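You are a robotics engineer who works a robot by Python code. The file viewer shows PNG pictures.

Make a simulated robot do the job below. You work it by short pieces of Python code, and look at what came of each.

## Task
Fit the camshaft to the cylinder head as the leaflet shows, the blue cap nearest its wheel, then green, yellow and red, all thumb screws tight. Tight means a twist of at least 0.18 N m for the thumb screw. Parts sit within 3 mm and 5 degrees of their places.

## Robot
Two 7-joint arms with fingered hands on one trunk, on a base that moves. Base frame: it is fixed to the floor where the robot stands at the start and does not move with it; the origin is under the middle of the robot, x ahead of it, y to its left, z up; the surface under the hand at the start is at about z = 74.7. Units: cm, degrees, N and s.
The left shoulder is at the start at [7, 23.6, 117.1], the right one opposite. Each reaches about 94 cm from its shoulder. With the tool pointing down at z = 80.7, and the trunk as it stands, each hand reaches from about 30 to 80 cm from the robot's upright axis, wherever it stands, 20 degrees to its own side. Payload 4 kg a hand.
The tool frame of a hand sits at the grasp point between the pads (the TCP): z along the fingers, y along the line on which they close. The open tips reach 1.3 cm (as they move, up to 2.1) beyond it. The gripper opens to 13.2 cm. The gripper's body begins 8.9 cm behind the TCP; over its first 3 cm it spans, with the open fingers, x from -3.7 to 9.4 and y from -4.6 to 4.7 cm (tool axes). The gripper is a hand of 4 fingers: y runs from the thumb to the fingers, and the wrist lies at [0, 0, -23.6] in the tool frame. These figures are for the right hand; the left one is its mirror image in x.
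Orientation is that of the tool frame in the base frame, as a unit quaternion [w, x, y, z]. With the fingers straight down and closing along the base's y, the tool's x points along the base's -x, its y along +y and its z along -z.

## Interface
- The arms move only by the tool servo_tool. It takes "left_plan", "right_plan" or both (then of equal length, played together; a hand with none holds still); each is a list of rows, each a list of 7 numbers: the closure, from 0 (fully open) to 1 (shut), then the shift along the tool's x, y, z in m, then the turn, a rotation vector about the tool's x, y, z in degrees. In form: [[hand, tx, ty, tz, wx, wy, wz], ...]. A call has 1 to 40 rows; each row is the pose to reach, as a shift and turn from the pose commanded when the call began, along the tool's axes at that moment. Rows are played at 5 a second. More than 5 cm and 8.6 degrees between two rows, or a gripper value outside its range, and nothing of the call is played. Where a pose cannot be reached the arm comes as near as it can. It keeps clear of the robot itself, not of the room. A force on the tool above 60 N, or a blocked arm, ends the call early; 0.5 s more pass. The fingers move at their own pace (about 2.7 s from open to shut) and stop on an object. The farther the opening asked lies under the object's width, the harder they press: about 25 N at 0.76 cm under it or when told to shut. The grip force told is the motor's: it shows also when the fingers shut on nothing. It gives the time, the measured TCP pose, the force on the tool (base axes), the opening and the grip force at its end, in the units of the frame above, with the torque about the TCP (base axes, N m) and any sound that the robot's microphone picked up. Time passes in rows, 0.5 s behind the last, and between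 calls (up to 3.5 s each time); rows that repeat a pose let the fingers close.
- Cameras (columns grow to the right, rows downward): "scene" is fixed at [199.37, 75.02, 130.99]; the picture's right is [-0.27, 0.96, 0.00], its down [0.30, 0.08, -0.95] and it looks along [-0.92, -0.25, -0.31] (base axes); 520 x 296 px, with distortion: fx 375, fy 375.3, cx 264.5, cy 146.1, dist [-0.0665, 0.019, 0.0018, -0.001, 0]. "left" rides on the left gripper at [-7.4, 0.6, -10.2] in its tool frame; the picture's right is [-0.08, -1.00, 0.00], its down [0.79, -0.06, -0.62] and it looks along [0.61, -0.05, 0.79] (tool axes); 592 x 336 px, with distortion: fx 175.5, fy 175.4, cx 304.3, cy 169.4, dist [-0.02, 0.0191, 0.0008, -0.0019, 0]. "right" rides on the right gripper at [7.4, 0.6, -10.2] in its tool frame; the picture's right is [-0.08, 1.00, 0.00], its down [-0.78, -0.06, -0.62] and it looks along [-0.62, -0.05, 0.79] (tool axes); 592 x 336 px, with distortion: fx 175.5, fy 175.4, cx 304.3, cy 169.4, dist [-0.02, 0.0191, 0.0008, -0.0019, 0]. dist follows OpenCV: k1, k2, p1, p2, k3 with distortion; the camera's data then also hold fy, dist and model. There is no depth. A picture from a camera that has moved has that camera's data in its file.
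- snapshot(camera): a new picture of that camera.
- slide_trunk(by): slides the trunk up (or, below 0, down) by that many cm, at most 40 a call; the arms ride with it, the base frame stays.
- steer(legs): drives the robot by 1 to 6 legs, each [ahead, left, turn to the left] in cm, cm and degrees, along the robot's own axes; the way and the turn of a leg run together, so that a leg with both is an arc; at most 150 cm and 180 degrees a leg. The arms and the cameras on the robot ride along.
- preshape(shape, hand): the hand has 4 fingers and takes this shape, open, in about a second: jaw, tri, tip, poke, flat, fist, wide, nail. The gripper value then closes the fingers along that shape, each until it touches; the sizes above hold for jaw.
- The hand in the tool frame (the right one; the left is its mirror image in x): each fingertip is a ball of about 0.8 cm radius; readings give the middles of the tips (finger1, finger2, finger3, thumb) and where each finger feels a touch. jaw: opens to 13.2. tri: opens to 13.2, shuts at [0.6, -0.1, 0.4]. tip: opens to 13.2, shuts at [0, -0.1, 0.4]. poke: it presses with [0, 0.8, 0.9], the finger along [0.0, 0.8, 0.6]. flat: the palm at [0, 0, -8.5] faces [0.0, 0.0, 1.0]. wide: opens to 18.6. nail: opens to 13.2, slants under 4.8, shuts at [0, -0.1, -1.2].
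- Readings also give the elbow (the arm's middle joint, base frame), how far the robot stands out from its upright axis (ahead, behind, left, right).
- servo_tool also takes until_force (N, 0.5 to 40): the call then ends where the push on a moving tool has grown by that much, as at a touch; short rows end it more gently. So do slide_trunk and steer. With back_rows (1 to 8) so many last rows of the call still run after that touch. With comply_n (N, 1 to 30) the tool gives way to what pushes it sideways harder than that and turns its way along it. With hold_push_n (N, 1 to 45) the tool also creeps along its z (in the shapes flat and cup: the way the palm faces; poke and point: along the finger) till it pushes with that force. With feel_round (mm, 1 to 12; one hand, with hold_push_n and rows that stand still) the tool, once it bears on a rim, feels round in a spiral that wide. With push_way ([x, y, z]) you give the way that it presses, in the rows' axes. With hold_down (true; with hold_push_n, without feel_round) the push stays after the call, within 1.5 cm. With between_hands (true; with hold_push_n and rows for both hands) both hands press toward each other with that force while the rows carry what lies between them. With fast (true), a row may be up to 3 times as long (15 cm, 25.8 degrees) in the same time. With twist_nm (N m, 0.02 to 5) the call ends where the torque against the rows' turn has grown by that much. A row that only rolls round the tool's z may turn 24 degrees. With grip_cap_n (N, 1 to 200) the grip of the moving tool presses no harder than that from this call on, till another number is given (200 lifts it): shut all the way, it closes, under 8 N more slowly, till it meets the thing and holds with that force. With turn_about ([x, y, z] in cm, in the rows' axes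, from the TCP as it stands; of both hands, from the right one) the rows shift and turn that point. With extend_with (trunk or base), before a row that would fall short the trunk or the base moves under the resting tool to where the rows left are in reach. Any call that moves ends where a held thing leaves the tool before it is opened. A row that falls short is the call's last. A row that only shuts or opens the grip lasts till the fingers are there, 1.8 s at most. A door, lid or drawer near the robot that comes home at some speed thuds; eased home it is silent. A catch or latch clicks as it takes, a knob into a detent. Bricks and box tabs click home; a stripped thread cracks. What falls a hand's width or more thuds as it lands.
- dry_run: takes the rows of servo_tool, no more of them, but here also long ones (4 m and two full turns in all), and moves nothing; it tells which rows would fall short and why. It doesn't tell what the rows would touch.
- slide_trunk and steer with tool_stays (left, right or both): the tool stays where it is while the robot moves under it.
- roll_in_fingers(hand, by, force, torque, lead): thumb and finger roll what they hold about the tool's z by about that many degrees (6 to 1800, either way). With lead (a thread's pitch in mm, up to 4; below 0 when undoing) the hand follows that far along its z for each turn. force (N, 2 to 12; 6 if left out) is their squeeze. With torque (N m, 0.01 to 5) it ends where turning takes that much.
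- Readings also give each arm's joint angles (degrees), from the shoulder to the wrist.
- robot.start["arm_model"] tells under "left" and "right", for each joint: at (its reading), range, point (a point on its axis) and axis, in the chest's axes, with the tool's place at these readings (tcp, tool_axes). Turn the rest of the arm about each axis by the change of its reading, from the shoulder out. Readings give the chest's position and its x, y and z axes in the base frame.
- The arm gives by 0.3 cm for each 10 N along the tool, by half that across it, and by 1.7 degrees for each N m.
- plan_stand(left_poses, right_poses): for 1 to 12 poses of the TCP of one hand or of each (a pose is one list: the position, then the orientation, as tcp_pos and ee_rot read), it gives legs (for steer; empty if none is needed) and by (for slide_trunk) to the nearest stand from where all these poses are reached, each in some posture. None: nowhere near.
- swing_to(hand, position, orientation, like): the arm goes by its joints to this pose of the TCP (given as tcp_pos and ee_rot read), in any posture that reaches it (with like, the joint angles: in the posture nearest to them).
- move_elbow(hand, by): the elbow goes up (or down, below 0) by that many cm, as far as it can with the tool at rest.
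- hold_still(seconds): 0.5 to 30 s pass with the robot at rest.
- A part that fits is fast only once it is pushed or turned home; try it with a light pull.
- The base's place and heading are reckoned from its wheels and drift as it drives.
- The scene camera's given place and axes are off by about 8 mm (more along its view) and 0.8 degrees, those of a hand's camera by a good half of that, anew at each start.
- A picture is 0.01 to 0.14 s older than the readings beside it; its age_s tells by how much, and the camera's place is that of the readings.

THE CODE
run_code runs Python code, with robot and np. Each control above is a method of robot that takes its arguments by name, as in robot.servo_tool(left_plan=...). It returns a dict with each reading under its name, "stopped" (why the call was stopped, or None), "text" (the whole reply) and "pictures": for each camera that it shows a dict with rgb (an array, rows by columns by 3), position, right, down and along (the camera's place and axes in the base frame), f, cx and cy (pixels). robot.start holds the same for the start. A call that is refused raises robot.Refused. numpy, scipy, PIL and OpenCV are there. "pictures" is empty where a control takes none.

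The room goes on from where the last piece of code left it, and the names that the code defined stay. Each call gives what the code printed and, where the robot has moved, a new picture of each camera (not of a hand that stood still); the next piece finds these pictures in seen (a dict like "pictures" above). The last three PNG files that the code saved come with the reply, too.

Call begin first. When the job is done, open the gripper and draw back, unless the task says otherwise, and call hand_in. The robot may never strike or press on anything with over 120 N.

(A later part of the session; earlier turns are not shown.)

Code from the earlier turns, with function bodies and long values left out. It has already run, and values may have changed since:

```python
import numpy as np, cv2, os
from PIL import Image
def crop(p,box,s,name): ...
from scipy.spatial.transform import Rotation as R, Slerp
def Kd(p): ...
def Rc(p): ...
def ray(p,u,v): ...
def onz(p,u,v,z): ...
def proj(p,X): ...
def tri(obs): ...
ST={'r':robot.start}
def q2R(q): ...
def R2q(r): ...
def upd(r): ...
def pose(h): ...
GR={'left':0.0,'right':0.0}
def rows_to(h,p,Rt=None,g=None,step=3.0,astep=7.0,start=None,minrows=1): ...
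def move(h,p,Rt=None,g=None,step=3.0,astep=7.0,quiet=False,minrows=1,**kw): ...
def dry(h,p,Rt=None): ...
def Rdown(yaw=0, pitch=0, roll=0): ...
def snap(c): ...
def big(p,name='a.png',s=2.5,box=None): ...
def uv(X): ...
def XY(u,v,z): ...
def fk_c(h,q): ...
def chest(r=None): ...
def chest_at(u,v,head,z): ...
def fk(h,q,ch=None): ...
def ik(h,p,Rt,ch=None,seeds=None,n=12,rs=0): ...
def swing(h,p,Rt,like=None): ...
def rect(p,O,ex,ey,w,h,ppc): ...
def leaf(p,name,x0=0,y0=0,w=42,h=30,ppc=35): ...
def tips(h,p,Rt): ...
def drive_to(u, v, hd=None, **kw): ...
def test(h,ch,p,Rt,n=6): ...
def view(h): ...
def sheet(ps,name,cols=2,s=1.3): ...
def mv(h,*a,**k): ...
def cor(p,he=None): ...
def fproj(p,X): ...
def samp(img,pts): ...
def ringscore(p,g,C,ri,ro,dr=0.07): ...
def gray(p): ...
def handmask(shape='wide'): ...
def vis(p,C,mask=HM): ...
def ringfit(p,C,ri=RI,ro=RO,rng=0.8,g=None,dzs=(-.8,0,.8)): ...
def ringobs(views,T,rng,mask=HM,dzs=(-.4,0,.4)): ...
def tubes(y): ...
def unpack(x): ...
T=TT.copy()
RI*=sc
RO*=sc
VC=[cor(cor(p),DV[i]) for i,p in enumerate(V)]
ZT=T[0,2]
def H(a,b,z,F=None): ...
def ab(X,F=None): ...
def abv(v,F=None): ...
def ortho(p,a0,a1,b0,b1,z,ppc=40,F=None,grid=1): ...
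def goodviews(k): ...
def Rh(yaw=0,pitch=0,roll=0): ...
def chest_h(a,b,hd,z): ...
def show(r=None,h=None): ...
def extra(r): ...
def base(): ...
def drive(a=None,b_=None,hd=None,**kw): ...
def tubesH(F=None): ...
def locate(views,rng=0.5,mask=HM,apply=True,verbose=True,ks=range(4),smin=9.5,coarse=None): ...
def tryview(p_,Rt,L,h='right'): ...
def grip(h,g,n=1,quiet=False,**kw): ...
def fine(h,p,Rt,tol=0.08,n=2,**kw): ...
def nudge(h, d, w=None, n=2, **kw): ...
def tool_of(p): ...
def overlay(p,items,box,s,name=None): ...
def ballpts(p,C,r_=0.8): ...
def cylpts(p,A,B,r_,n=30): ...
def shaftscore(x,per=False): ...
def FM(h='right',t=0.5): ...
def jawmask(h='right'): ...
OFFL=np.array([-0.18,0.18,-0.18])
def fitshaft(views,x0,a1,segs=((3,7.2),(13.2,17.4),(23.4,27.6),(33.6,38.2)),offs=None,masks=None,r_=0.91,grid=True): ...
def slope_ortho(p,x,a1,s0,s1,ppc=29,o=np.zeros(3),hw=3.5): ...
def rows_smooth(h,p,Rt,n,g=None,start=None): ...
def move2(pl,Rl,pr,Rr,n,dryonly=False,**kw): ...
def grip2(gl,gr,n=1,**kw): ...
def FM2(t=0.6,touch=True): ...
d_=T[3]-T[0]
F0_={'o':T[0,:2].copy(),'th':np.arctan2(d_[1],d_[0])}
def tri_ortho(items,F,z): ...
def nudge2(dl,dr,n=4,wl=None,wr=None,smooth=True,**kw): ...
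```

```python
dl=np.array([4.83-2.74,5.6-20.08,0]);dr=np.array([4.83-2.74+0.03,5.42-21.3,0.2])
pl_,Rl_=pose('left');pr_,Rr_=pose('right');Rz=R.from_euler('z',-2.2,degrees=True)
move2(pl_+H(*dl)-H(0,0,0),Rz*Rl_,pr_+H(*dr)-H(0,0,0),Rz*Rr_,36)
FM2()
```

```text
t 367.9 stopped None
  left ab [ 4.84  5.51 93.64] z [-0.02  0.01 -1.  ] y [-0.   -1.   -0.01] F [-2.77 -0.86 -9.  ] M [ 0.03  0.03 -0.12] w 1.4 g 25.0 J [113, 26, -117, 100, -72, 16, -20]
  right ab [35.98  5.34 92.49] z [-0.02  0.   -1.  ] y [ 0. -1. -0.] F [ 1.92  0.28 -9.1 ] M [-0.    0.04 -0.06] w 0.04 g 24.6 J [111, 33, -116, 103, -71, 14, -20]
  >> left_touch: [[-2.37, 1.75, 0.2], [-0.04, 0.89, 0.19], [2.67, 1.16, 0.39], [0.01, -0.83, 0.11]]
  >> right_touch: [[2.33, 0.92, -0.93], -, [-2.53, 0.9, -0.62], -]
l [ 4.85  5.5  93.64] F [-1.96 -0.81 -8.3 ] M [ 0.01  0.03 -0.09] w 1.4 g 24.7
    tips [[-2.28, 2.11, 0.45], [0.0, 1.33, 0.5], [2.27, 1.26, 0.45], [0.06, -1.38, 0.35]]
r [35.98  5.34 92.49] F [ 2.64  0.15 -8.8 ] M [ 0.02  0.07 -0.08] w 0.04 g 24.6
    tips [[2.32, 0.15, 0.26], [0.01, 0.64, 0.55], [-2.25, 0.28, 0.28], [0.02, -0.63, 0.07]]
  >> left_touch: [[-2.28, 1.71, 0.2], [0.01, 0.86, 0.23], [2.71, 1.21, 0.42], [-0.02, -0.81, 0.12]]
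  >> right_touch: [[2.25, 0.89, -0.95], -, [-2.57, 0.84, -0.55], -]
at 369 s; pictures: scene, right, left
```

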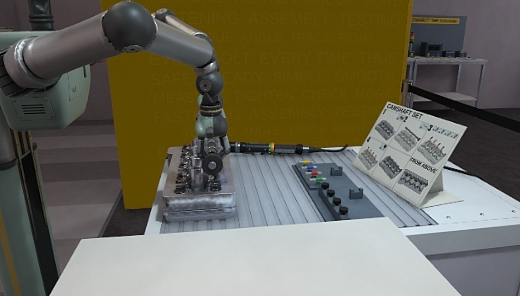

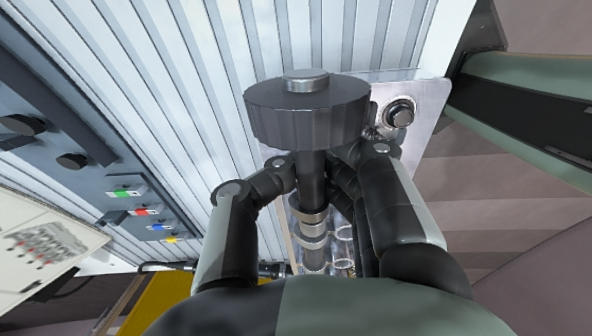

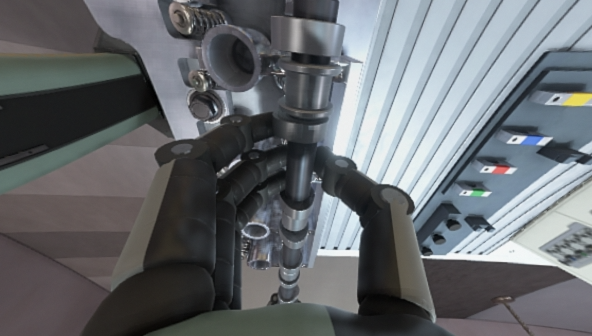

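```python
nudge2([0,0.06,0],[0,0.29,0.03],10,wl=[12,0,0],wr=[12,0,0])
nudge2([0,0,-1.9],[0,0,-1.9],10);FM2(touch=False)
def gridim(im): return im
def camcheck(zs):
    pl=view('left');pc=cor(pl)
    c,s=ringfit(pc,H(*(np.array([0,0,ZT])+OFFL)),RI,RO,0.6,None,(-.3,0,.3))
    o=pc['position'];c2=o+(c-o)*(ZT+OFFL[2]-o[2])/(c[2]-o[2])
    print('ring1',ab(c),ab(c2),round(s,1),'cam',ab(o))
    return pl,pc,ab(c2)
pl,pc,rc=camcheck(0)
t_,Rt_=tool_of(pl);axl=ab(t_+Rt_.apply([0,0.05,-0.3]));print('axis at left',axl)
Image.fromarray(np.hstack([ortho(pc,-4,4,-2.5,10.5,ZT+OFFL[2],70),ortho(pc,-4,4,-2.5,10.5,axl[2],70)])).save('a.png')
```

```text
l [ 4.97  5.57 91.87] F [-2.99 -0.86 -8.8 ] M [ 0.05  0.06 -0.1 ] w 1.45 g 25.3
r [36.12  5.52 90.51] F [ 2.68 -0.21 -8.4 ] M [ 0.04  0.13 -0.02] w 0.04 g 25.0
ring1 [-0.2   0.26 89.22] [-0.2   0.25 89.2 ] 12.0 cam [ -2.02   3.18 101.65]
axis at left [ 4.97  5.45 92.15]
at 374 s; pictures: scene, right, left, a.png
```

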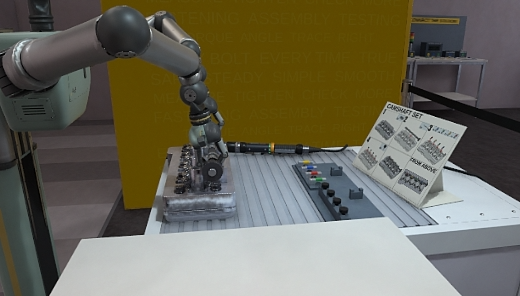

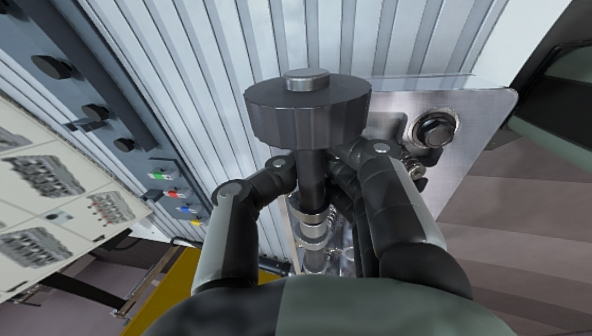

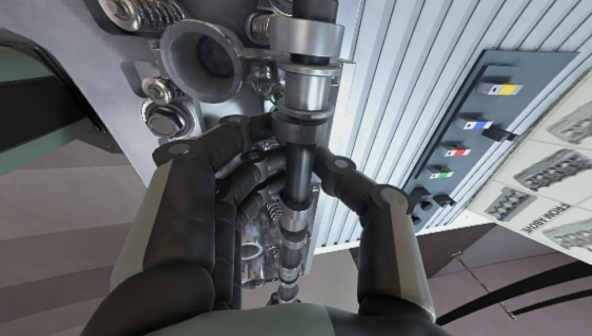

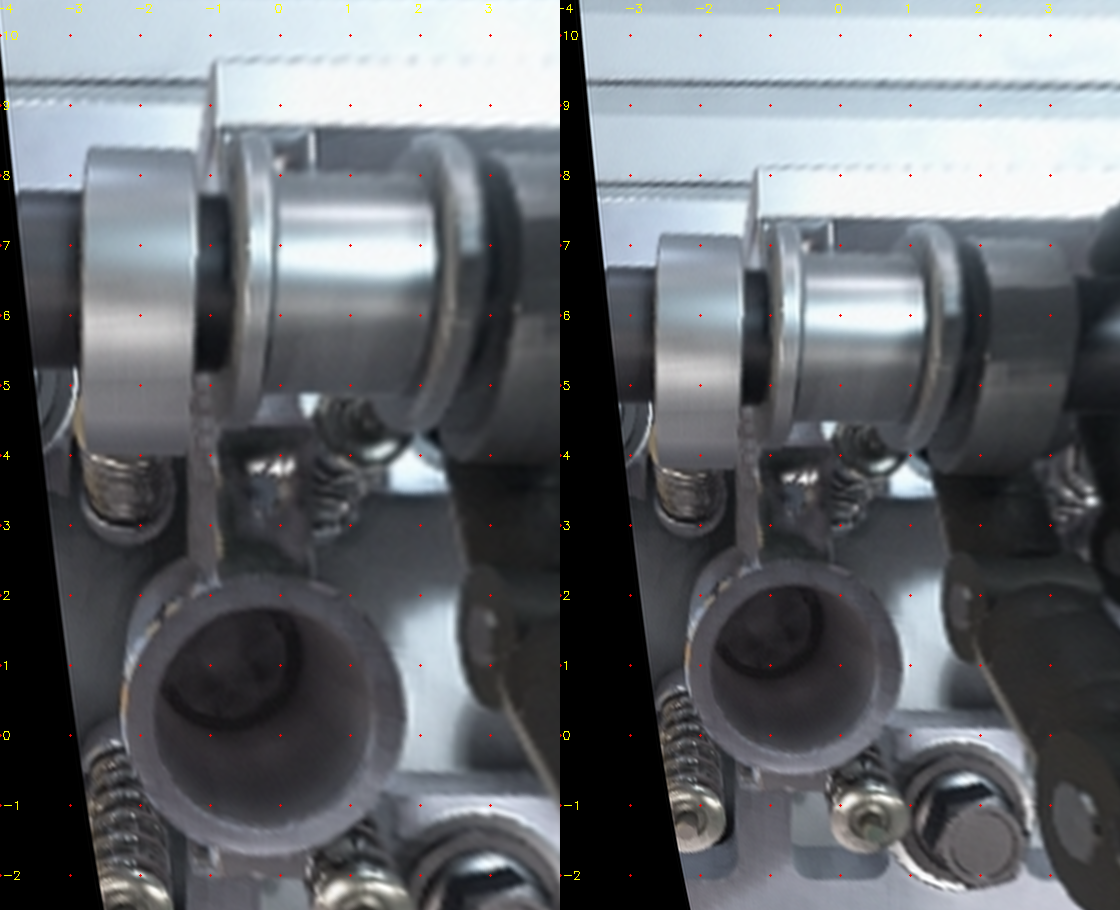

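```python
nudge2([-0.42,0,0],[-0.42,0,0],4);FM2(touch=False)
pl,pc,rc=camcheck(0);pr=view('right');prc=cor(pr)
t_,Rt_=tool_of(pl);axl=ab(t_+Rt_.apply([0,0.05,-0.3]));print('axis at left',axl)
t_,Rt_=tool_of(pr);axr=ab(t_+Rt_.apply([0,0.0,-1.4]));print('axis at right',axr,'cam',ab(prc['position']))
Image.fromarray(np.hstack([ortho(pc,-4,4,1,10,axl[2],70),ortho(prc,33,44,1,10,axr[2],70)])).save('a.png')
```

```text
l [ 4.61  5.48 91.79] F [-3.58  0.65 -8.8 ] M [ 0.02  0.04 -0.1 ] w 1.45 g 24.7
r [35.7   5.55 90.52] F [ 2.91  0.24 -8.6 ] M [-0.02  0.12 -0.04] w 0.04 g 25.3
ring1 [-0.18  0.23 89.2 ] [-0.18  0.23 89.2 ] 12.1 cam [ -2.38   3.11 101.59]
axis at left [ 4.62  5.37 92.07]
axis at right [35.71  5.26 91.89] cam [ 43.44   2.91 100.97]
at 375 s; pictures: scene, right, left, a.png
```

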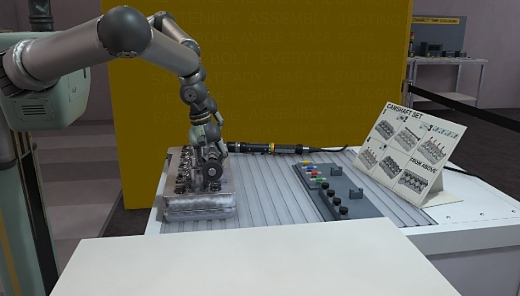

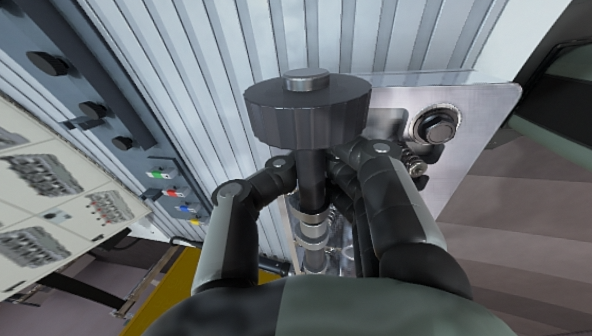

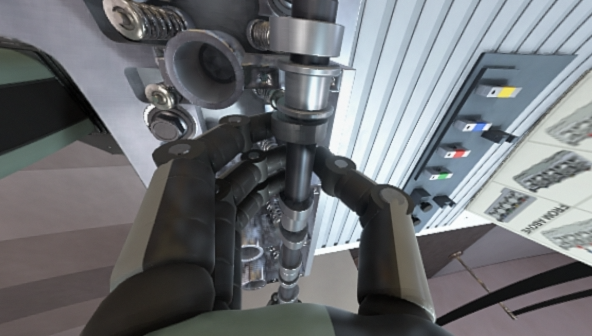

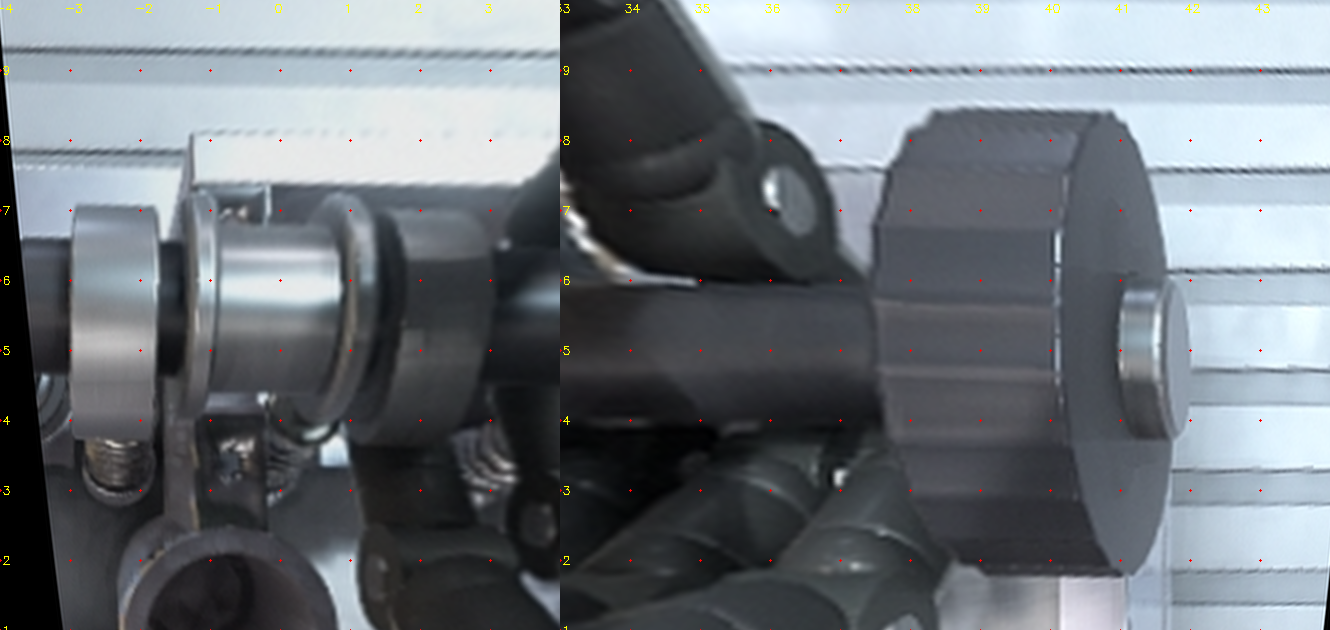

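```python
nudge2([0,0.1,0],[0,0.52,0],5,wl=[0,0,0.8],wr=[0,0,0.8])
nudge2([0,0,-1.2],[0,0,-1.2],8);FM2(touch=False)
def check2():
    pl,pc,rc=camcheck(0);pr=view('right');prc=cor(pr)
    t_,Rt_=tool_of(pl);axl=ab(t_+Rt_.apply([0,0.05,-0.3]));t_,Rt_=tool_of(pr);axr=ab(t_+Rt_.apply([0,0.3,-1.75]));print('axis',axl,axr,'rcam',ab(prc['position']))
    Image.fromarray(np.hstack([ortho(pc,-4,4,1,10,axl[2],70),ortho(prc,33,44,1,10,axr[2],70)])).save('a.png')
check2()
```

```text
l [ 4.43  5.49 90.69] F [-4.47  0.2  -8.8 ] M [ 0.    0.08 -0.05] w 1.4 g 24.9
r [35.59  6.09 89.44] F [ 3.98  0.83 -8.3 ] M [ 0.03  0.1  -0.03] w 0.04 g 25.4
ring1 [-0.2   0.26 89.15] [-0.2   0.27 89.2 ] 12.5 cam [ -2.45   2.99 100.37]
axis [ 4.44  5.37 90.97] [35.63  5.43 91.09] rcam [43.38  3.4  99.6 ]
at 379 s; pictures: scene, right, left, a.png
```

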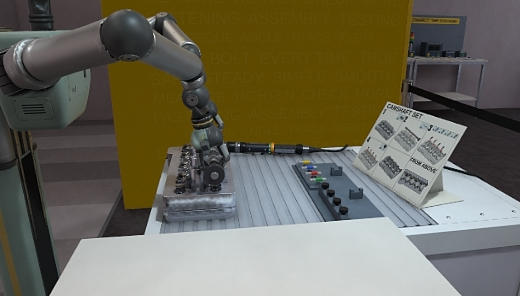

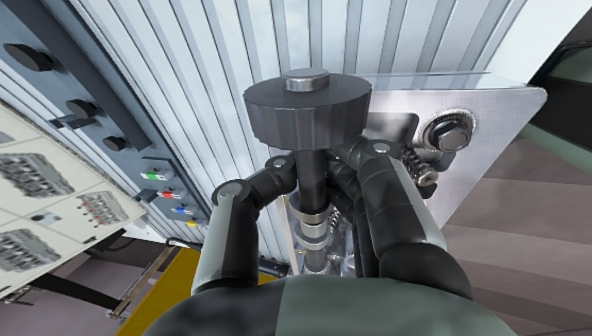

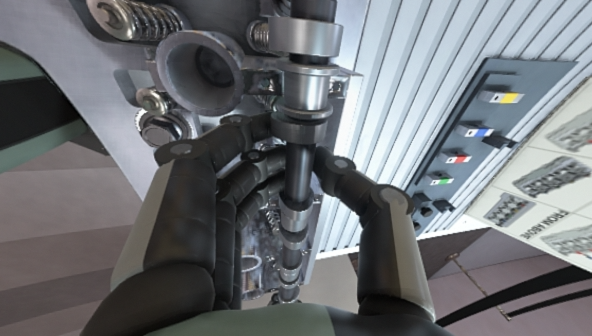

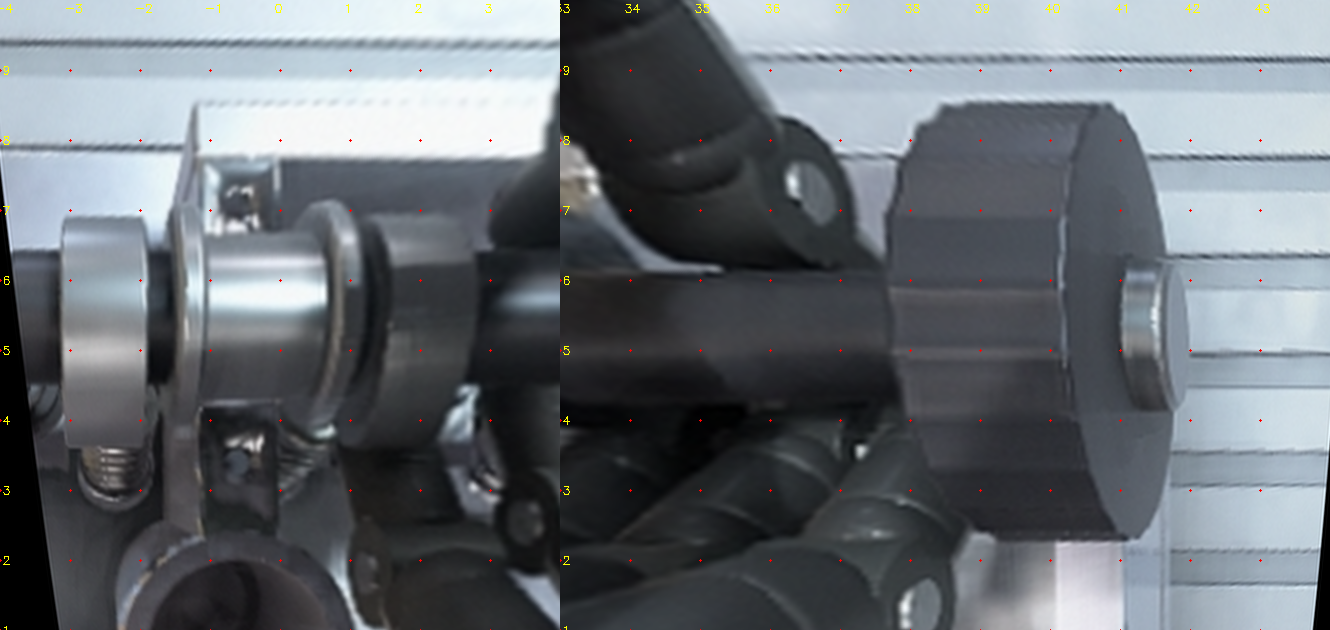

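```python
nudge2([0.09,0.19,0],[0.17,0.2,0],3)
for i in range(2):
    nudge2([0,0,-.4],[0,0,-.4],4);fl,fr=FM2(touch=False)
    if fl[2]>-5 or fr[2]>-5: break
check2()
```

```text
l [ 4.62  5.87 90.3 ] F [-3.62 -0.78 -8.4 ] M [ 0.02  0.04 -0.11] w 1.4 g 25.1
r [35.81  6.29 88.91] F [ 3.35  0.02 -8.6 ] M [-0.    0.11 -0.06] w 0.04 g 24.7
l [ 4.58  5.79 89.81] F [-1.7 -0.5 -8.1] M [ 0.03  0.03 -0.12] w 1.37 g 25.4
r [35.9   6.17 88.56] F [ 1.47  0.28 -8.9 ] M [ 0.07  0.07 -0.03] w 0.04 g 24.3
ring1 [-0.17  0.18 89.15] [-0.18  0.19 89.2 ] 13.3 cam [-2.29  3.21 99.4 ]
axis [ 4.58  5.68 90.09] [35.94  5.52 90.21] rcam [43.48  3.7  98.94]
at 383 s; pictures: scene, right, left, a.png
```

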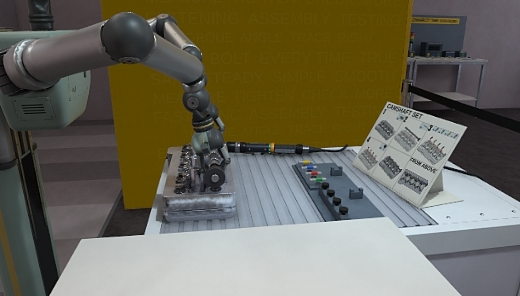

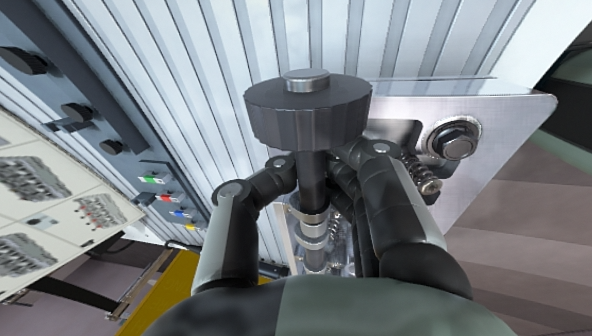

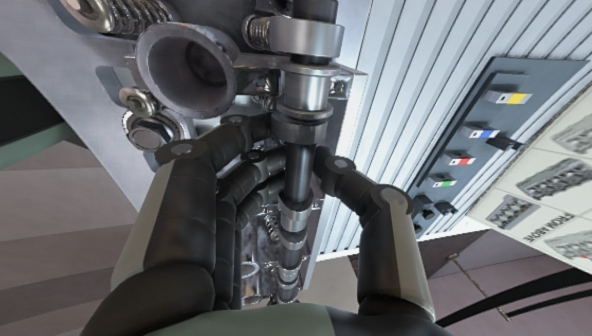

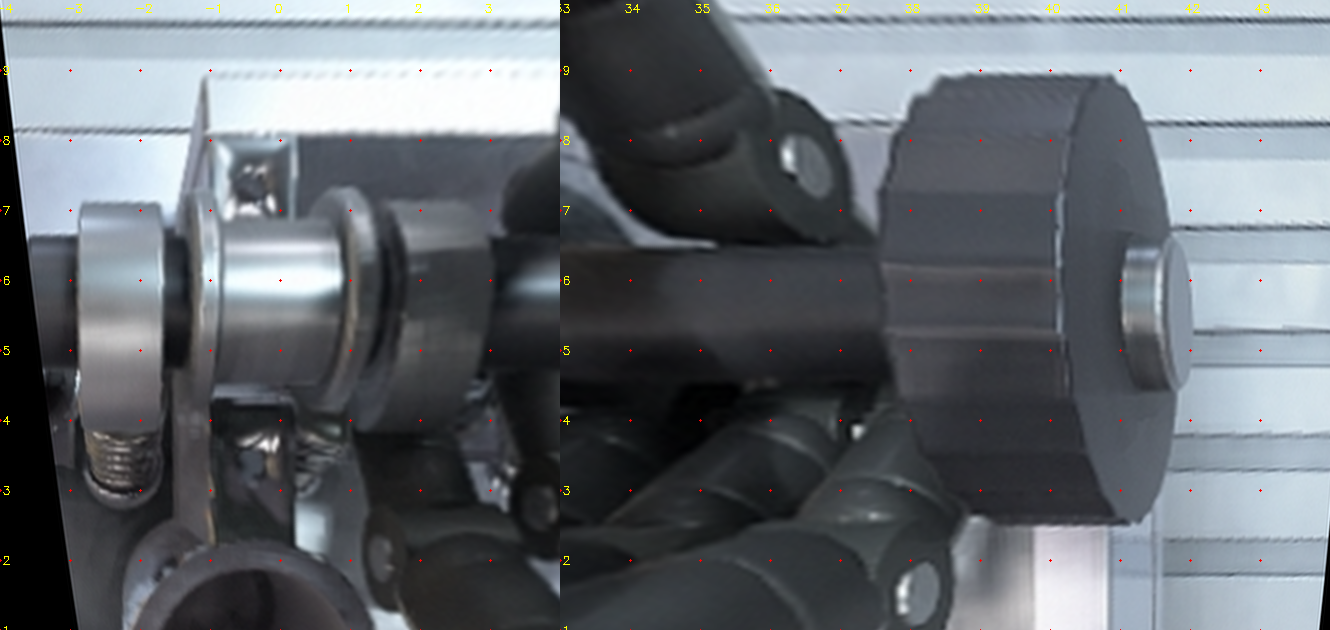

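```python
nudge2([-0.06,-0.07,0],[-0.06,-0.1,0],2)
fl=fr=np.array([0,0,-9.])
for i in range(7):
    nudge2([0,0,-.22 if fl[2]<-3 else 0],[0,0,-.22 if fr[2]<-3 else 0],3);fl,fr=FM2(touch=False)
    if fl[2]>-3 and fr[2]>-3: break
    if max(fl[2],fr[2])>6: break
extra(ST['r']);check2()
```

```text
l [ 4.64  5.56 89.69] F [-2.01 -0.23 -9.1 ] M [ 0.07  0.05 -0.08] w 1.43 g 24.8
r [35.79  6.06 88.31] F [ 2.73 -0.34 -9.  ] M [ 0.    0.08 -0.02] w 0.04 g 24.8
l [ 4.58  5.68 89.43] F [-3.26 -0.28 -8.3 ] M [ 0.06 -0.02 -0.1 ] w 1.43 g 24.8
r [35.78  6.2  88.09] F [ 2.45  1.13 -9.  ] M [ 0.04  0.09 -0.04] w 0.04 g 24.7
l [ 4.55  5.68 89.3 ] F [-0.49 -0.32 -9.2 ] M [ 0.04  0.   -0.1 ] w 1.44 g 25.1
r [35.72  6.21 87.98] F [ 1.07  0.36 -8.8 ] M [ 0.06  0.05 -0.05] w 0.04 g 25.0
l [ 4.58  5.75 89.01] F [-1.07  0.31 -8.  ] M [ 0.03 -0.   -0.1 ] w 1.44 g 25.2
r [35.66  5.99 87.72] F [ 0.67  0.45 -8.  ] M [ 0.03  0.06 -0.02] w 0.04 g 25.0
l [ 4.43  6.03 88.74] F [-1.17  2.14 -5.7 ] M [-0.12  0.04  0.03] w 1.24 g 24.8
r [35.73  6.19 87.52] F [ 2.32  1.09 -6.3 ] M [0.03 0.13 0.01] w 0.04 g 25.2
l [ 4.43  5.78 88.6 ] F [-2.78  0.93 -3.9 ] M [-0.22  0.2   0.13] w 0.92 g 24.7
r [35.85  6.12 87.38] F [ 2.93  3.68 -4.4 ] M [-0.    0.13  0.05] w 0.04 g 25.5
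l [ 4.48  5.82 88.66] F [-0.95  2.59 -0.4 ] M [-0.27  0.19  0.17] w 0.91 g 24.8
r [35.68  6.11 87.26] F [ 4.16  0.51 -1.1 ] M [-0.03  0.08 -0.02] w 0.04 g 24.8
  >> left_touch: [[-2.5, 1.62, 1.19], [0.05, 0.53, -0.28], [2.61, 0.89, -0.33], [0.04, -0.59, -0.61]]
  >> right_touch: [[2.29, 0.69, -1.06], -, [-2.63, 1.27, -1.23], -]
ring1 [-0.23  0.32 89.27] [-0.21  0.3  89.2 ] 13.9 cam [-2.35  3.32 98.48]
axis [ 4.49  5.71 88.94] [35.72  5.45 88.91] rcam [43.52  3.62 97.76]
at 395 s; pictures: scene, right, left, a.png
```

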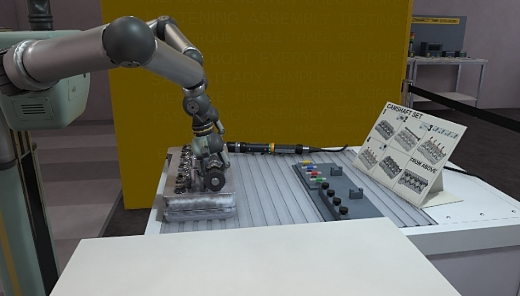

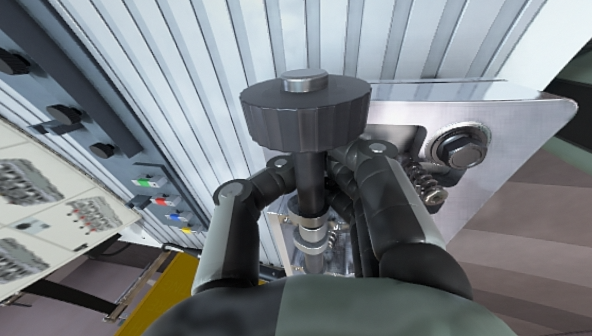

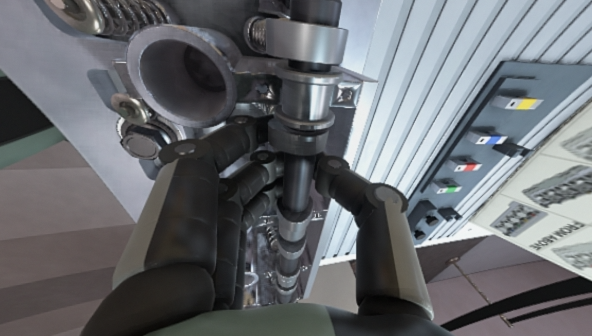

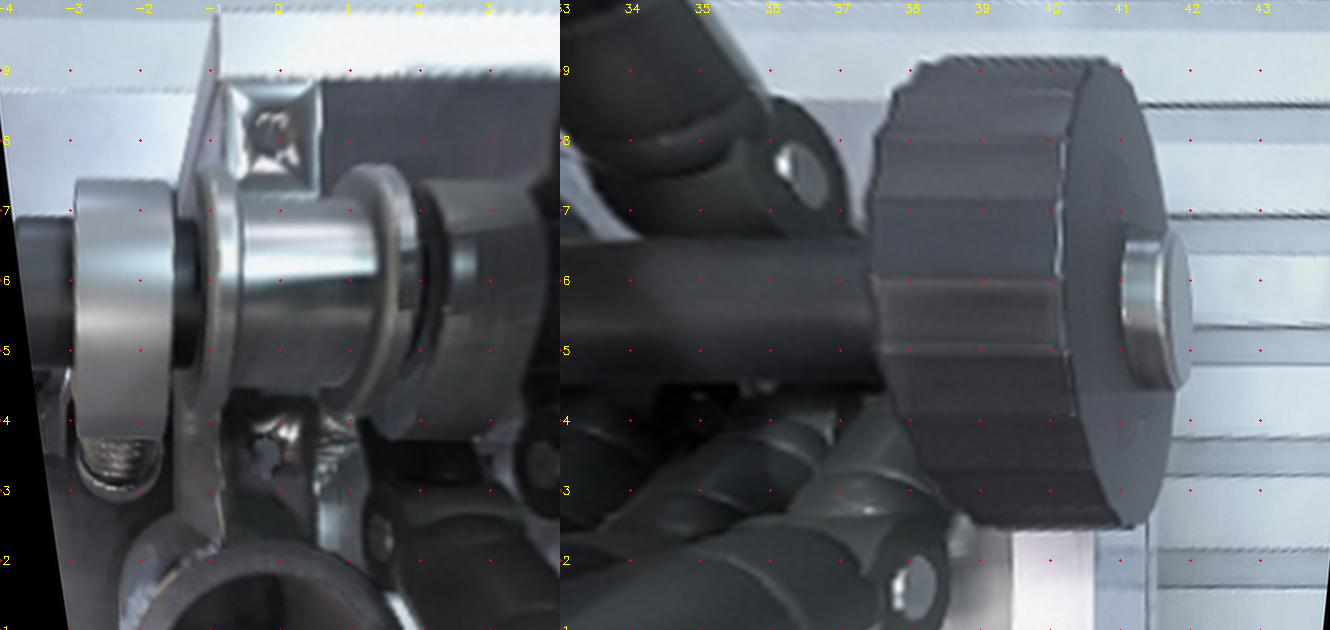

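```python
nudge2([0,0,.6],[0,0,.45],5);FM2()
nudge2([-.17,0,0],[-.2,0,0],3);FM2(touch=False)
def check2(zl=-1.2):
    pl,pc,rc=camcheck(0);pr=view('right');prc=cor(pr)
    t_,Rt_=tool_of(pl);axl=ab(t_+Rt_.apply([0,0.05,zl]));t_,Rt_=tool_of(pr);axr=ab(t_+Rt_.apply([0,0.3,-2.0]));print('axis',axl,axr,'rcam',ab(prc['position']))
    Image.fromarray(np.hstack([ortho(pc,-3.5,3,1.5,9.5,ZT+OFFL[2],80),ortho(pc,-3.5,3,1.5,9.5,axl[2],80),ortho(prc,37,42.5,1.5,9.5,axr[2],80)])).save('a.png')
    return pl
pl=check2(-1.3)
```

```text
l [ 4.55  5.82 88.99] F [-2.79  4.28 -8.8 ] M [ 0.05  0.01 -0.01] w 0.49 g 24.9
    tips [[-2.29, 1.48, 0.43], [0.04, 0.6, 0.45], [2.26, 0.79, 0.24], [-0.04, -0.6, 0.21]]
r [35.65  6.15 87.27] F [ 4.36  4.32 -7.9 ] M [-0.02  0.14  0.05] w 0.04 g 24.9
    tips [[2.27, -0.1, 0.29], [0.03, 0.75, 0.69], [-2.26, -0.1, 0.18], [0.03, -0.43, 0.07]]
  >> left_touch: [[-2.3, 1.6, -0.46], -, [2.6, 0.94, -0.44], [0.01, -0.36, -0.63]]
  >> right_touch: [[2.22, 0.81, -1.15], -, [-2.69, 1.39, -1.22], -]
l [ 4.53  5.81 88.99] F [  1.68   4.75 -10.3 ] M [ 0.03 -0.    0.02] w 0.48 g 24.9
r [35.65  6.16 87.29] F [ 4.86  3.29 -9.  ] M [0.02 0.16 0.03] w 0.04 g 24.4
ring1 [-0.21  0.2  89.18] [-0.21  0.21 89.2 ] 14.4 cam [-2.46  3.15 98.59]
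axis [ 4.56  5.48 90.25] [35.7   5.46 89.19] rcam [43.38  3.6  97.78]
at 399 s; pictures: scene, left, a.png
```

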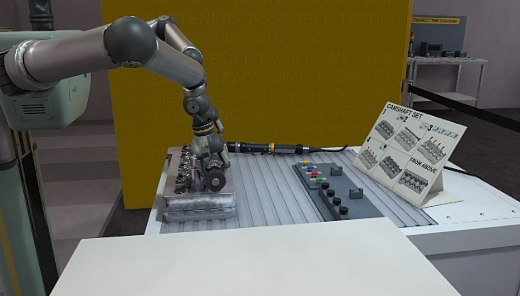

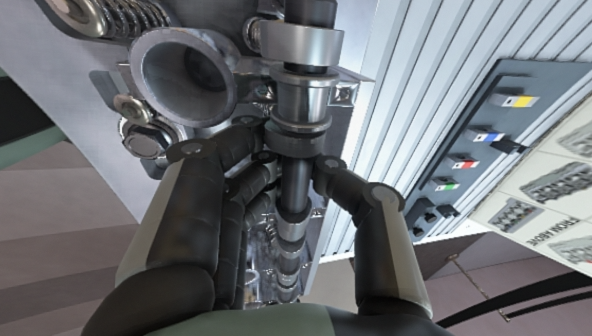

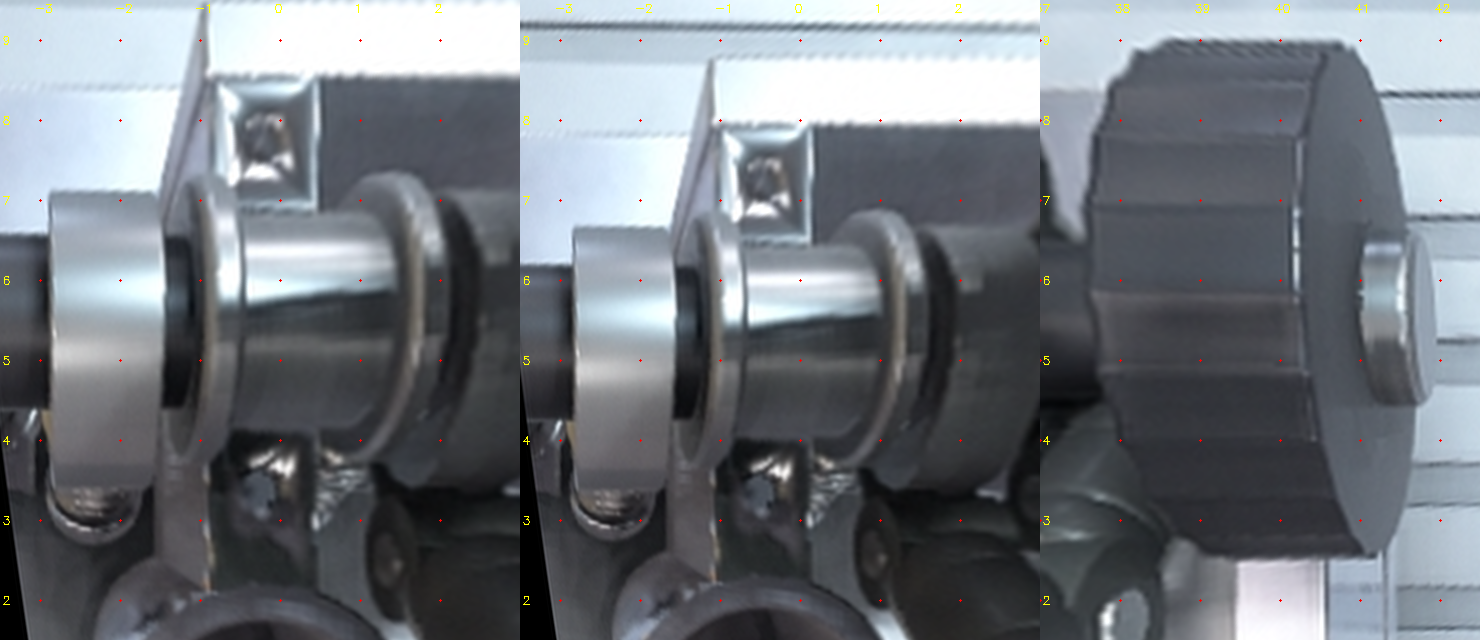

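```python
nudge2([0,.38,0],[0,.22,0],4);FM2(1.0,touch=False)
pl=check2(-1.5)
```

```text
l [ 4.39  6.04 89.  ] F [  0.72  -1.7  -10.5 ] M [ 0.12  0.01 -0.01] w 0.21 g 25.1
r [35.7   6.37 87.3 ] F [ 5.1   0.16 -9.2 ] M [0.01 0.21 0.1 ] w 0.04 g 24.6
ring1 [-0.24  0.22 89.04] [-0.28  0.27 89.2 ] 14.2 cam [-2.54  3.47 98.57]
axis [ 4.42  5.67 90.45] [35.74  5.67 89.2 ] rcam [43.4   3.78 97.69]
at 401 s; pictures: scene, a.png
```

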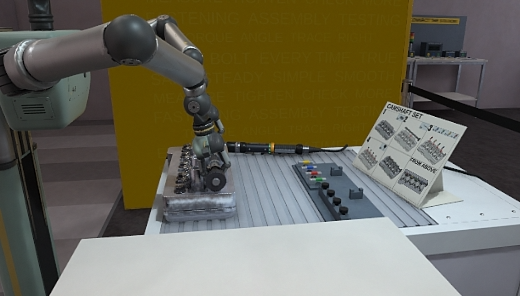

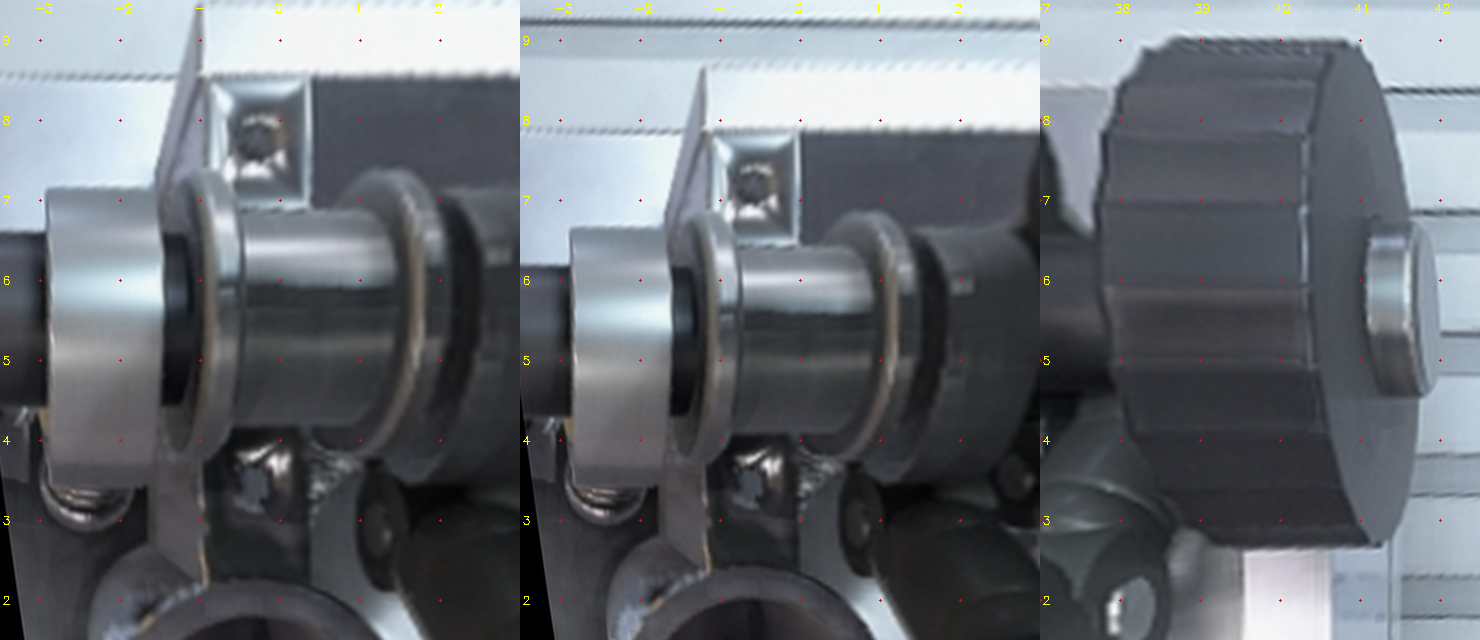

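```python
nudge2([0.05,0,.55],[0.05,0,1.1],6);FM2(0.6,touch=False)
nudge2([0,0,.3],[0,0,.7],5);FM2(1.0)
pl=check2(-1.7)
```

```text
l [ 4.24  6.1  89.64] F [-3.22  0.03 -8.  ] M [ 0.07 -0.02  0.01] w 0.15 g 25.2
r [35.6   6.37 88.39] F [ 3.09  0.15 -8.5 ] M [ 0.03  0.12 -0.03] w 0.04 g 25.2
l [ 4.24  6.21 89.76] F [-4.02 -0.02 -7.8 ] M [ 0.08 -0.07 -0.01] w 0.1 g 24.8
    tips [[-2.25, 1.21, 0.43], [-0.05, 0.78, 0.51], [2.28, 0.25, 0.27], [-0.03, -0.24, 0.1]]
r [35.57  6.2  89.22] F [ 4.2  0.6 -9.1] M [ 0.08  0.11 -0.01] w 0.04 g 24.9
    tips [[2.32, -0.09, 0.22], [0.03, 0.75, 0.69], [-2.24, -0.01, 0.21], [0.03, -0.43, 0.07]]
  >> left_touch: [[-2.28, 1.71, -0.84], -, [2.43, 1.05, -0.78], -]
  >> right_touch: [[2.24, 0.82, -1.03], -, [-2.62, 1.33, -1.09], -]
ring1 [-0.09  0.16 89.28] [-0.07  0.13 89.2 ] 14.1 cam [-2.49  3.52 99.57]
axis [ 4.27  5.79 91.41] [35.61  5.5  91.11] rcam [43.35  3.61 99.57]
at 405 s; pictures: scene, right, left, a.png
```

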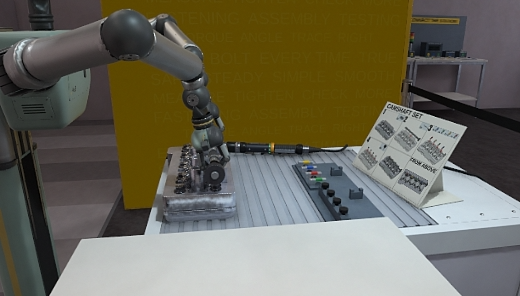

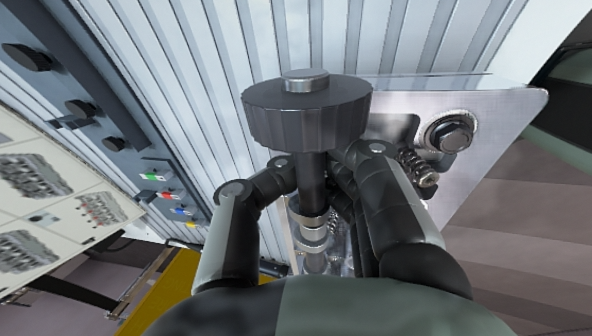

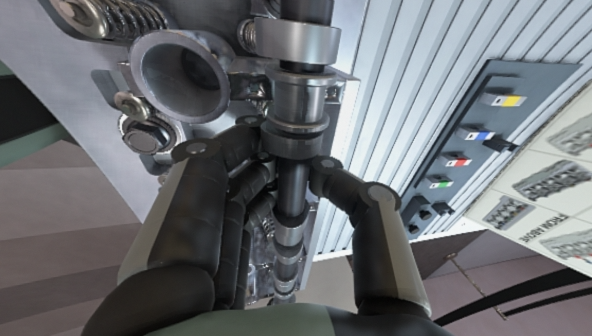

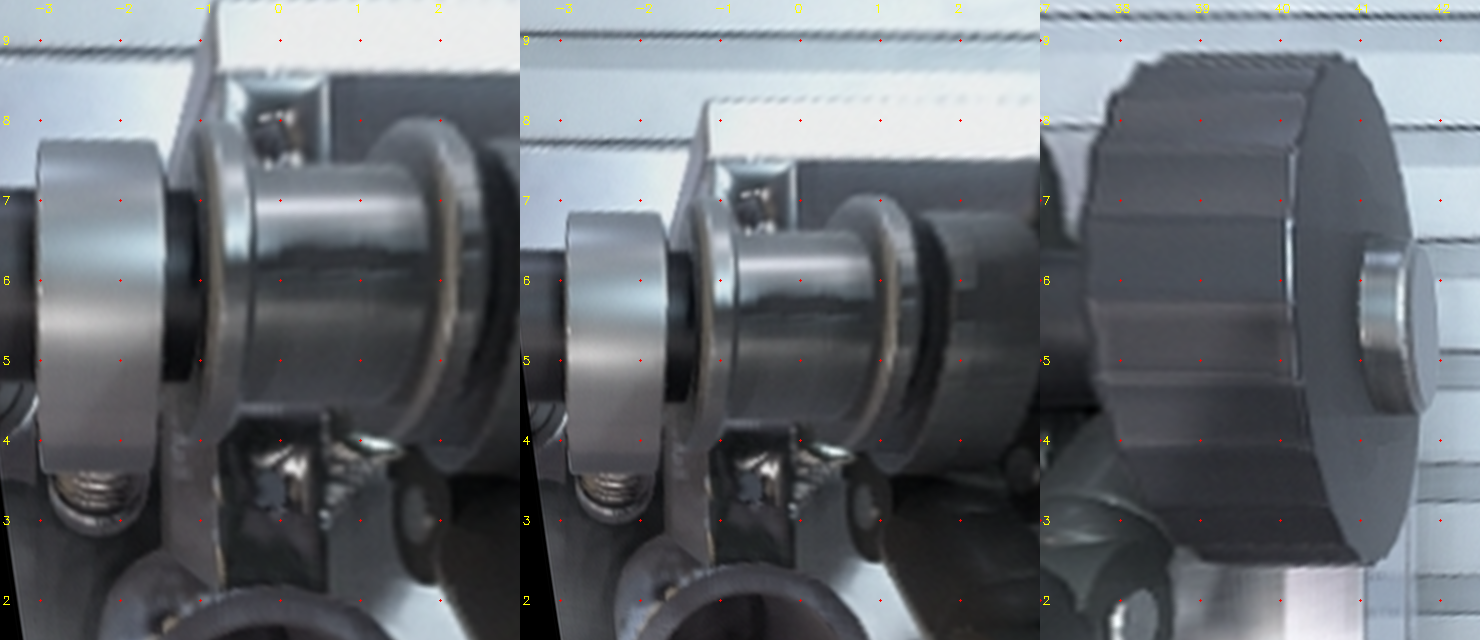

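```python
nudge2([0.02,0.12,0],[0.06,0.0,0],2)
nudge2([0,0,-.7],[0,0,-.6],6);FM2(0.5,touch=False)
nudge2([0,0,-.6],[0,0,-.5],6);FM2(0.8,touch=False);extra(ST['r'])
pl=check2(-1.7)
```

```text
l [ 4.42  6.23 89.04] F [-3.22  0.25 -9.1 ] M [ 0.07 -0.09  0.02] w 0.11 g 25.5
r [35.57  6.34 88.56] F [ 3.31  0.37 -9.5 ] M [0.03 0.1  0.  ] w 0.04 g 25.3
l [ 4.43  6.29 88.6 ] F [-1.49  1.96 -5.7 ] M [ 0.07 -0.07  0.01] w 0.1 g 25.1
r [35.73  6.3  87.9 ] F [ 3.63 -0.56 -9.5 ] M [0.08 0.1  0.01] w 0.04 g 24.8
  >> left_touch: [[-2.31, 1.65, -0.77], -, [2.35, 1.18, -0.86], -]
  >> right_touch: [[2.33, 0.78, -1.01], -, [-2.73, 1.52, -1.23], -]
ring1 [-0.25  0.33 89.18] [-0.26  0.34 89.2 ] 15.3 cam [-2.57  3.79 98.28]
axis [ 4.47  5.88 90.25] [35.77  5.6  89.79] rcam [43.47  3.71 98.4 ]
at 411 s; pictures: scene, right, left, a.png
```

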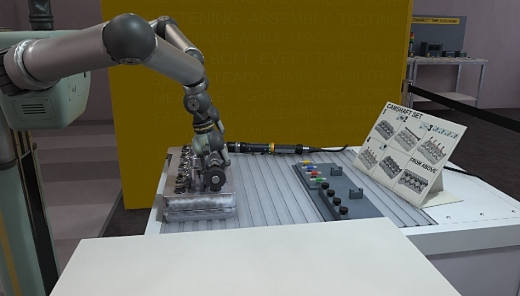

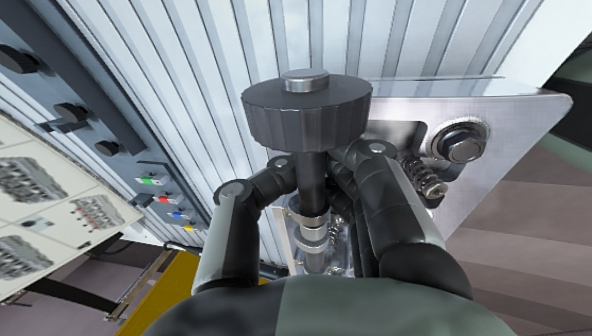

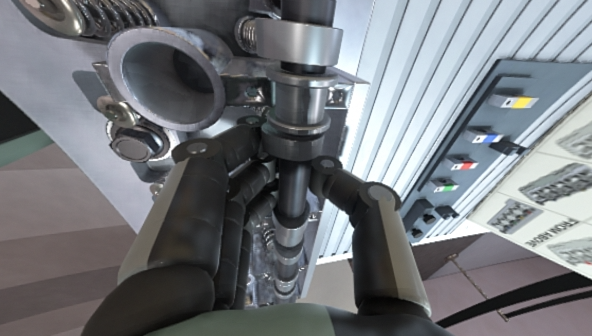

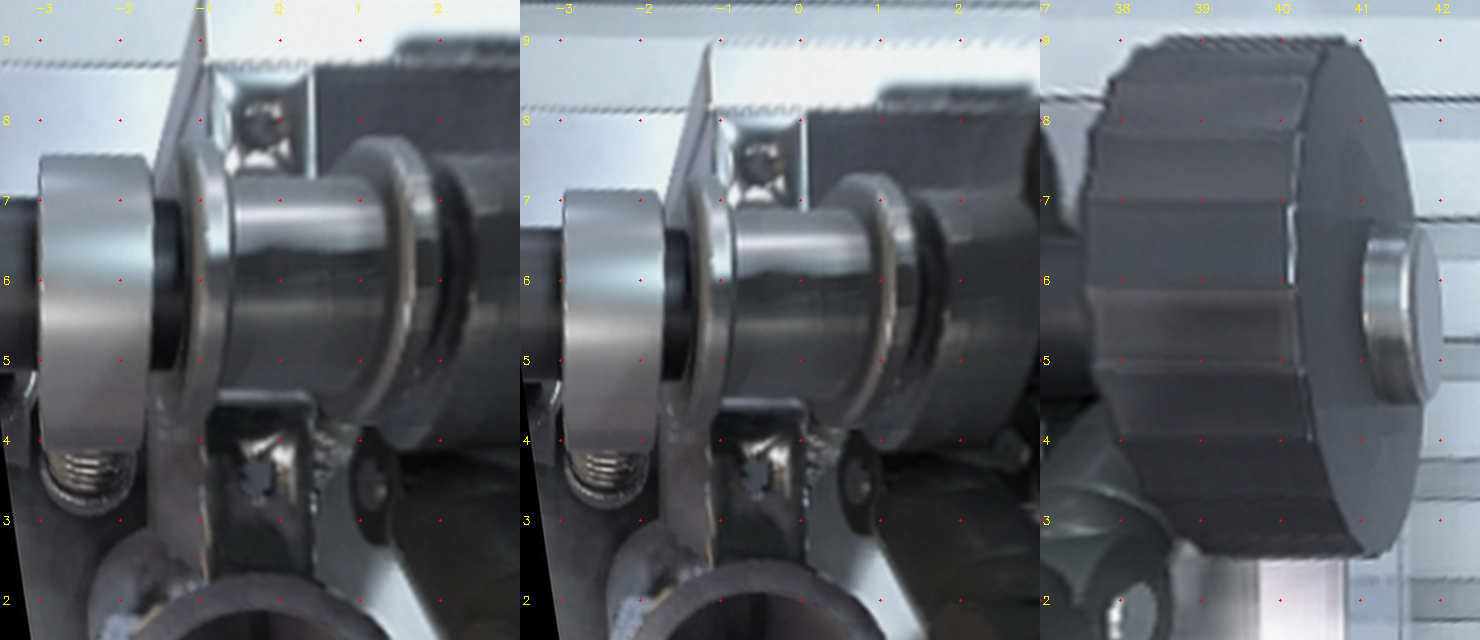

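```python
nudge2([0,0,.22],[0,0,0],2);nudge2([-.11,0,0],[-.13,-0.05,0],2);FM2(0.5,touch=False)
pl=check2(-1.7);os.replace('a.png','b.png')
grip2(0.955,0.965,2);FM2(1.0)
pl=check2(-1.35)
```

```text
l [ 4.16  6.29 88.7 ] F [-4.08  1.68 -7.  ] M [ 0.09 -0.11  0.02] w 0.1 g 25.1
r [35.51  6.27 87.96] F [ 4.34 -0.25 -9.8 ] M [0.08 0.09 0.06] w 0.04 g 24.8
ring1 [-0.18  0.22 89.14] [-0.2   0.25 89.2 ] 15.1 cam [-2.66  3.71 98.35]
axis [ 4.2   5.88 90.35] [35.56  5.56 89.85] rcam [43.31  3.77 98.42]
l [ 4.22  6.26 88.67] F [-2.15  1.29 -3.2 ] M [-0.    0.01 -0.03] w 0.55 g 0.1
    tips [[-2.32, 1.37, 0.27], [-0.06, 0.95, 0.59], [2.29, 0.53, 0.32], [-0.04, -0.64, 0.05]]
r [35.51  6.22 87.88] F [  1.49  -2.18 -10.1 ] M [ 0.08  0.13 -0.05] w 0.4 g 0.1
    tips [[2.27, 0.5, 0.24], [0.04, 1.07, 0.71], [-2.27, 0.41, 0.21], [-0.02, -0.77, 0.11]]
  >> left_touch: [[-2.3, 1.52, -0.7], -, [2.65, 1.13, -0.51], [-0.07, -0.4, -0.86]]
  >> right_touch: [[2.31, 0.78, -0.6], -, [-2.48, 0.87, -0.36], [0.01, -0.47, -1.0]]
ring1 [-0.24  0.29 89.17] [-0.25  0.3  89.2 ] 14.8 cam [-2.64  3.71 98.35]
axis [ 4.25  5.93 89.98] [35.56  5.51 89.77] rcam [43.25  3.71 98.1 ]
at 415 s; pictures: scene, right, left, b.png, a.png
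```

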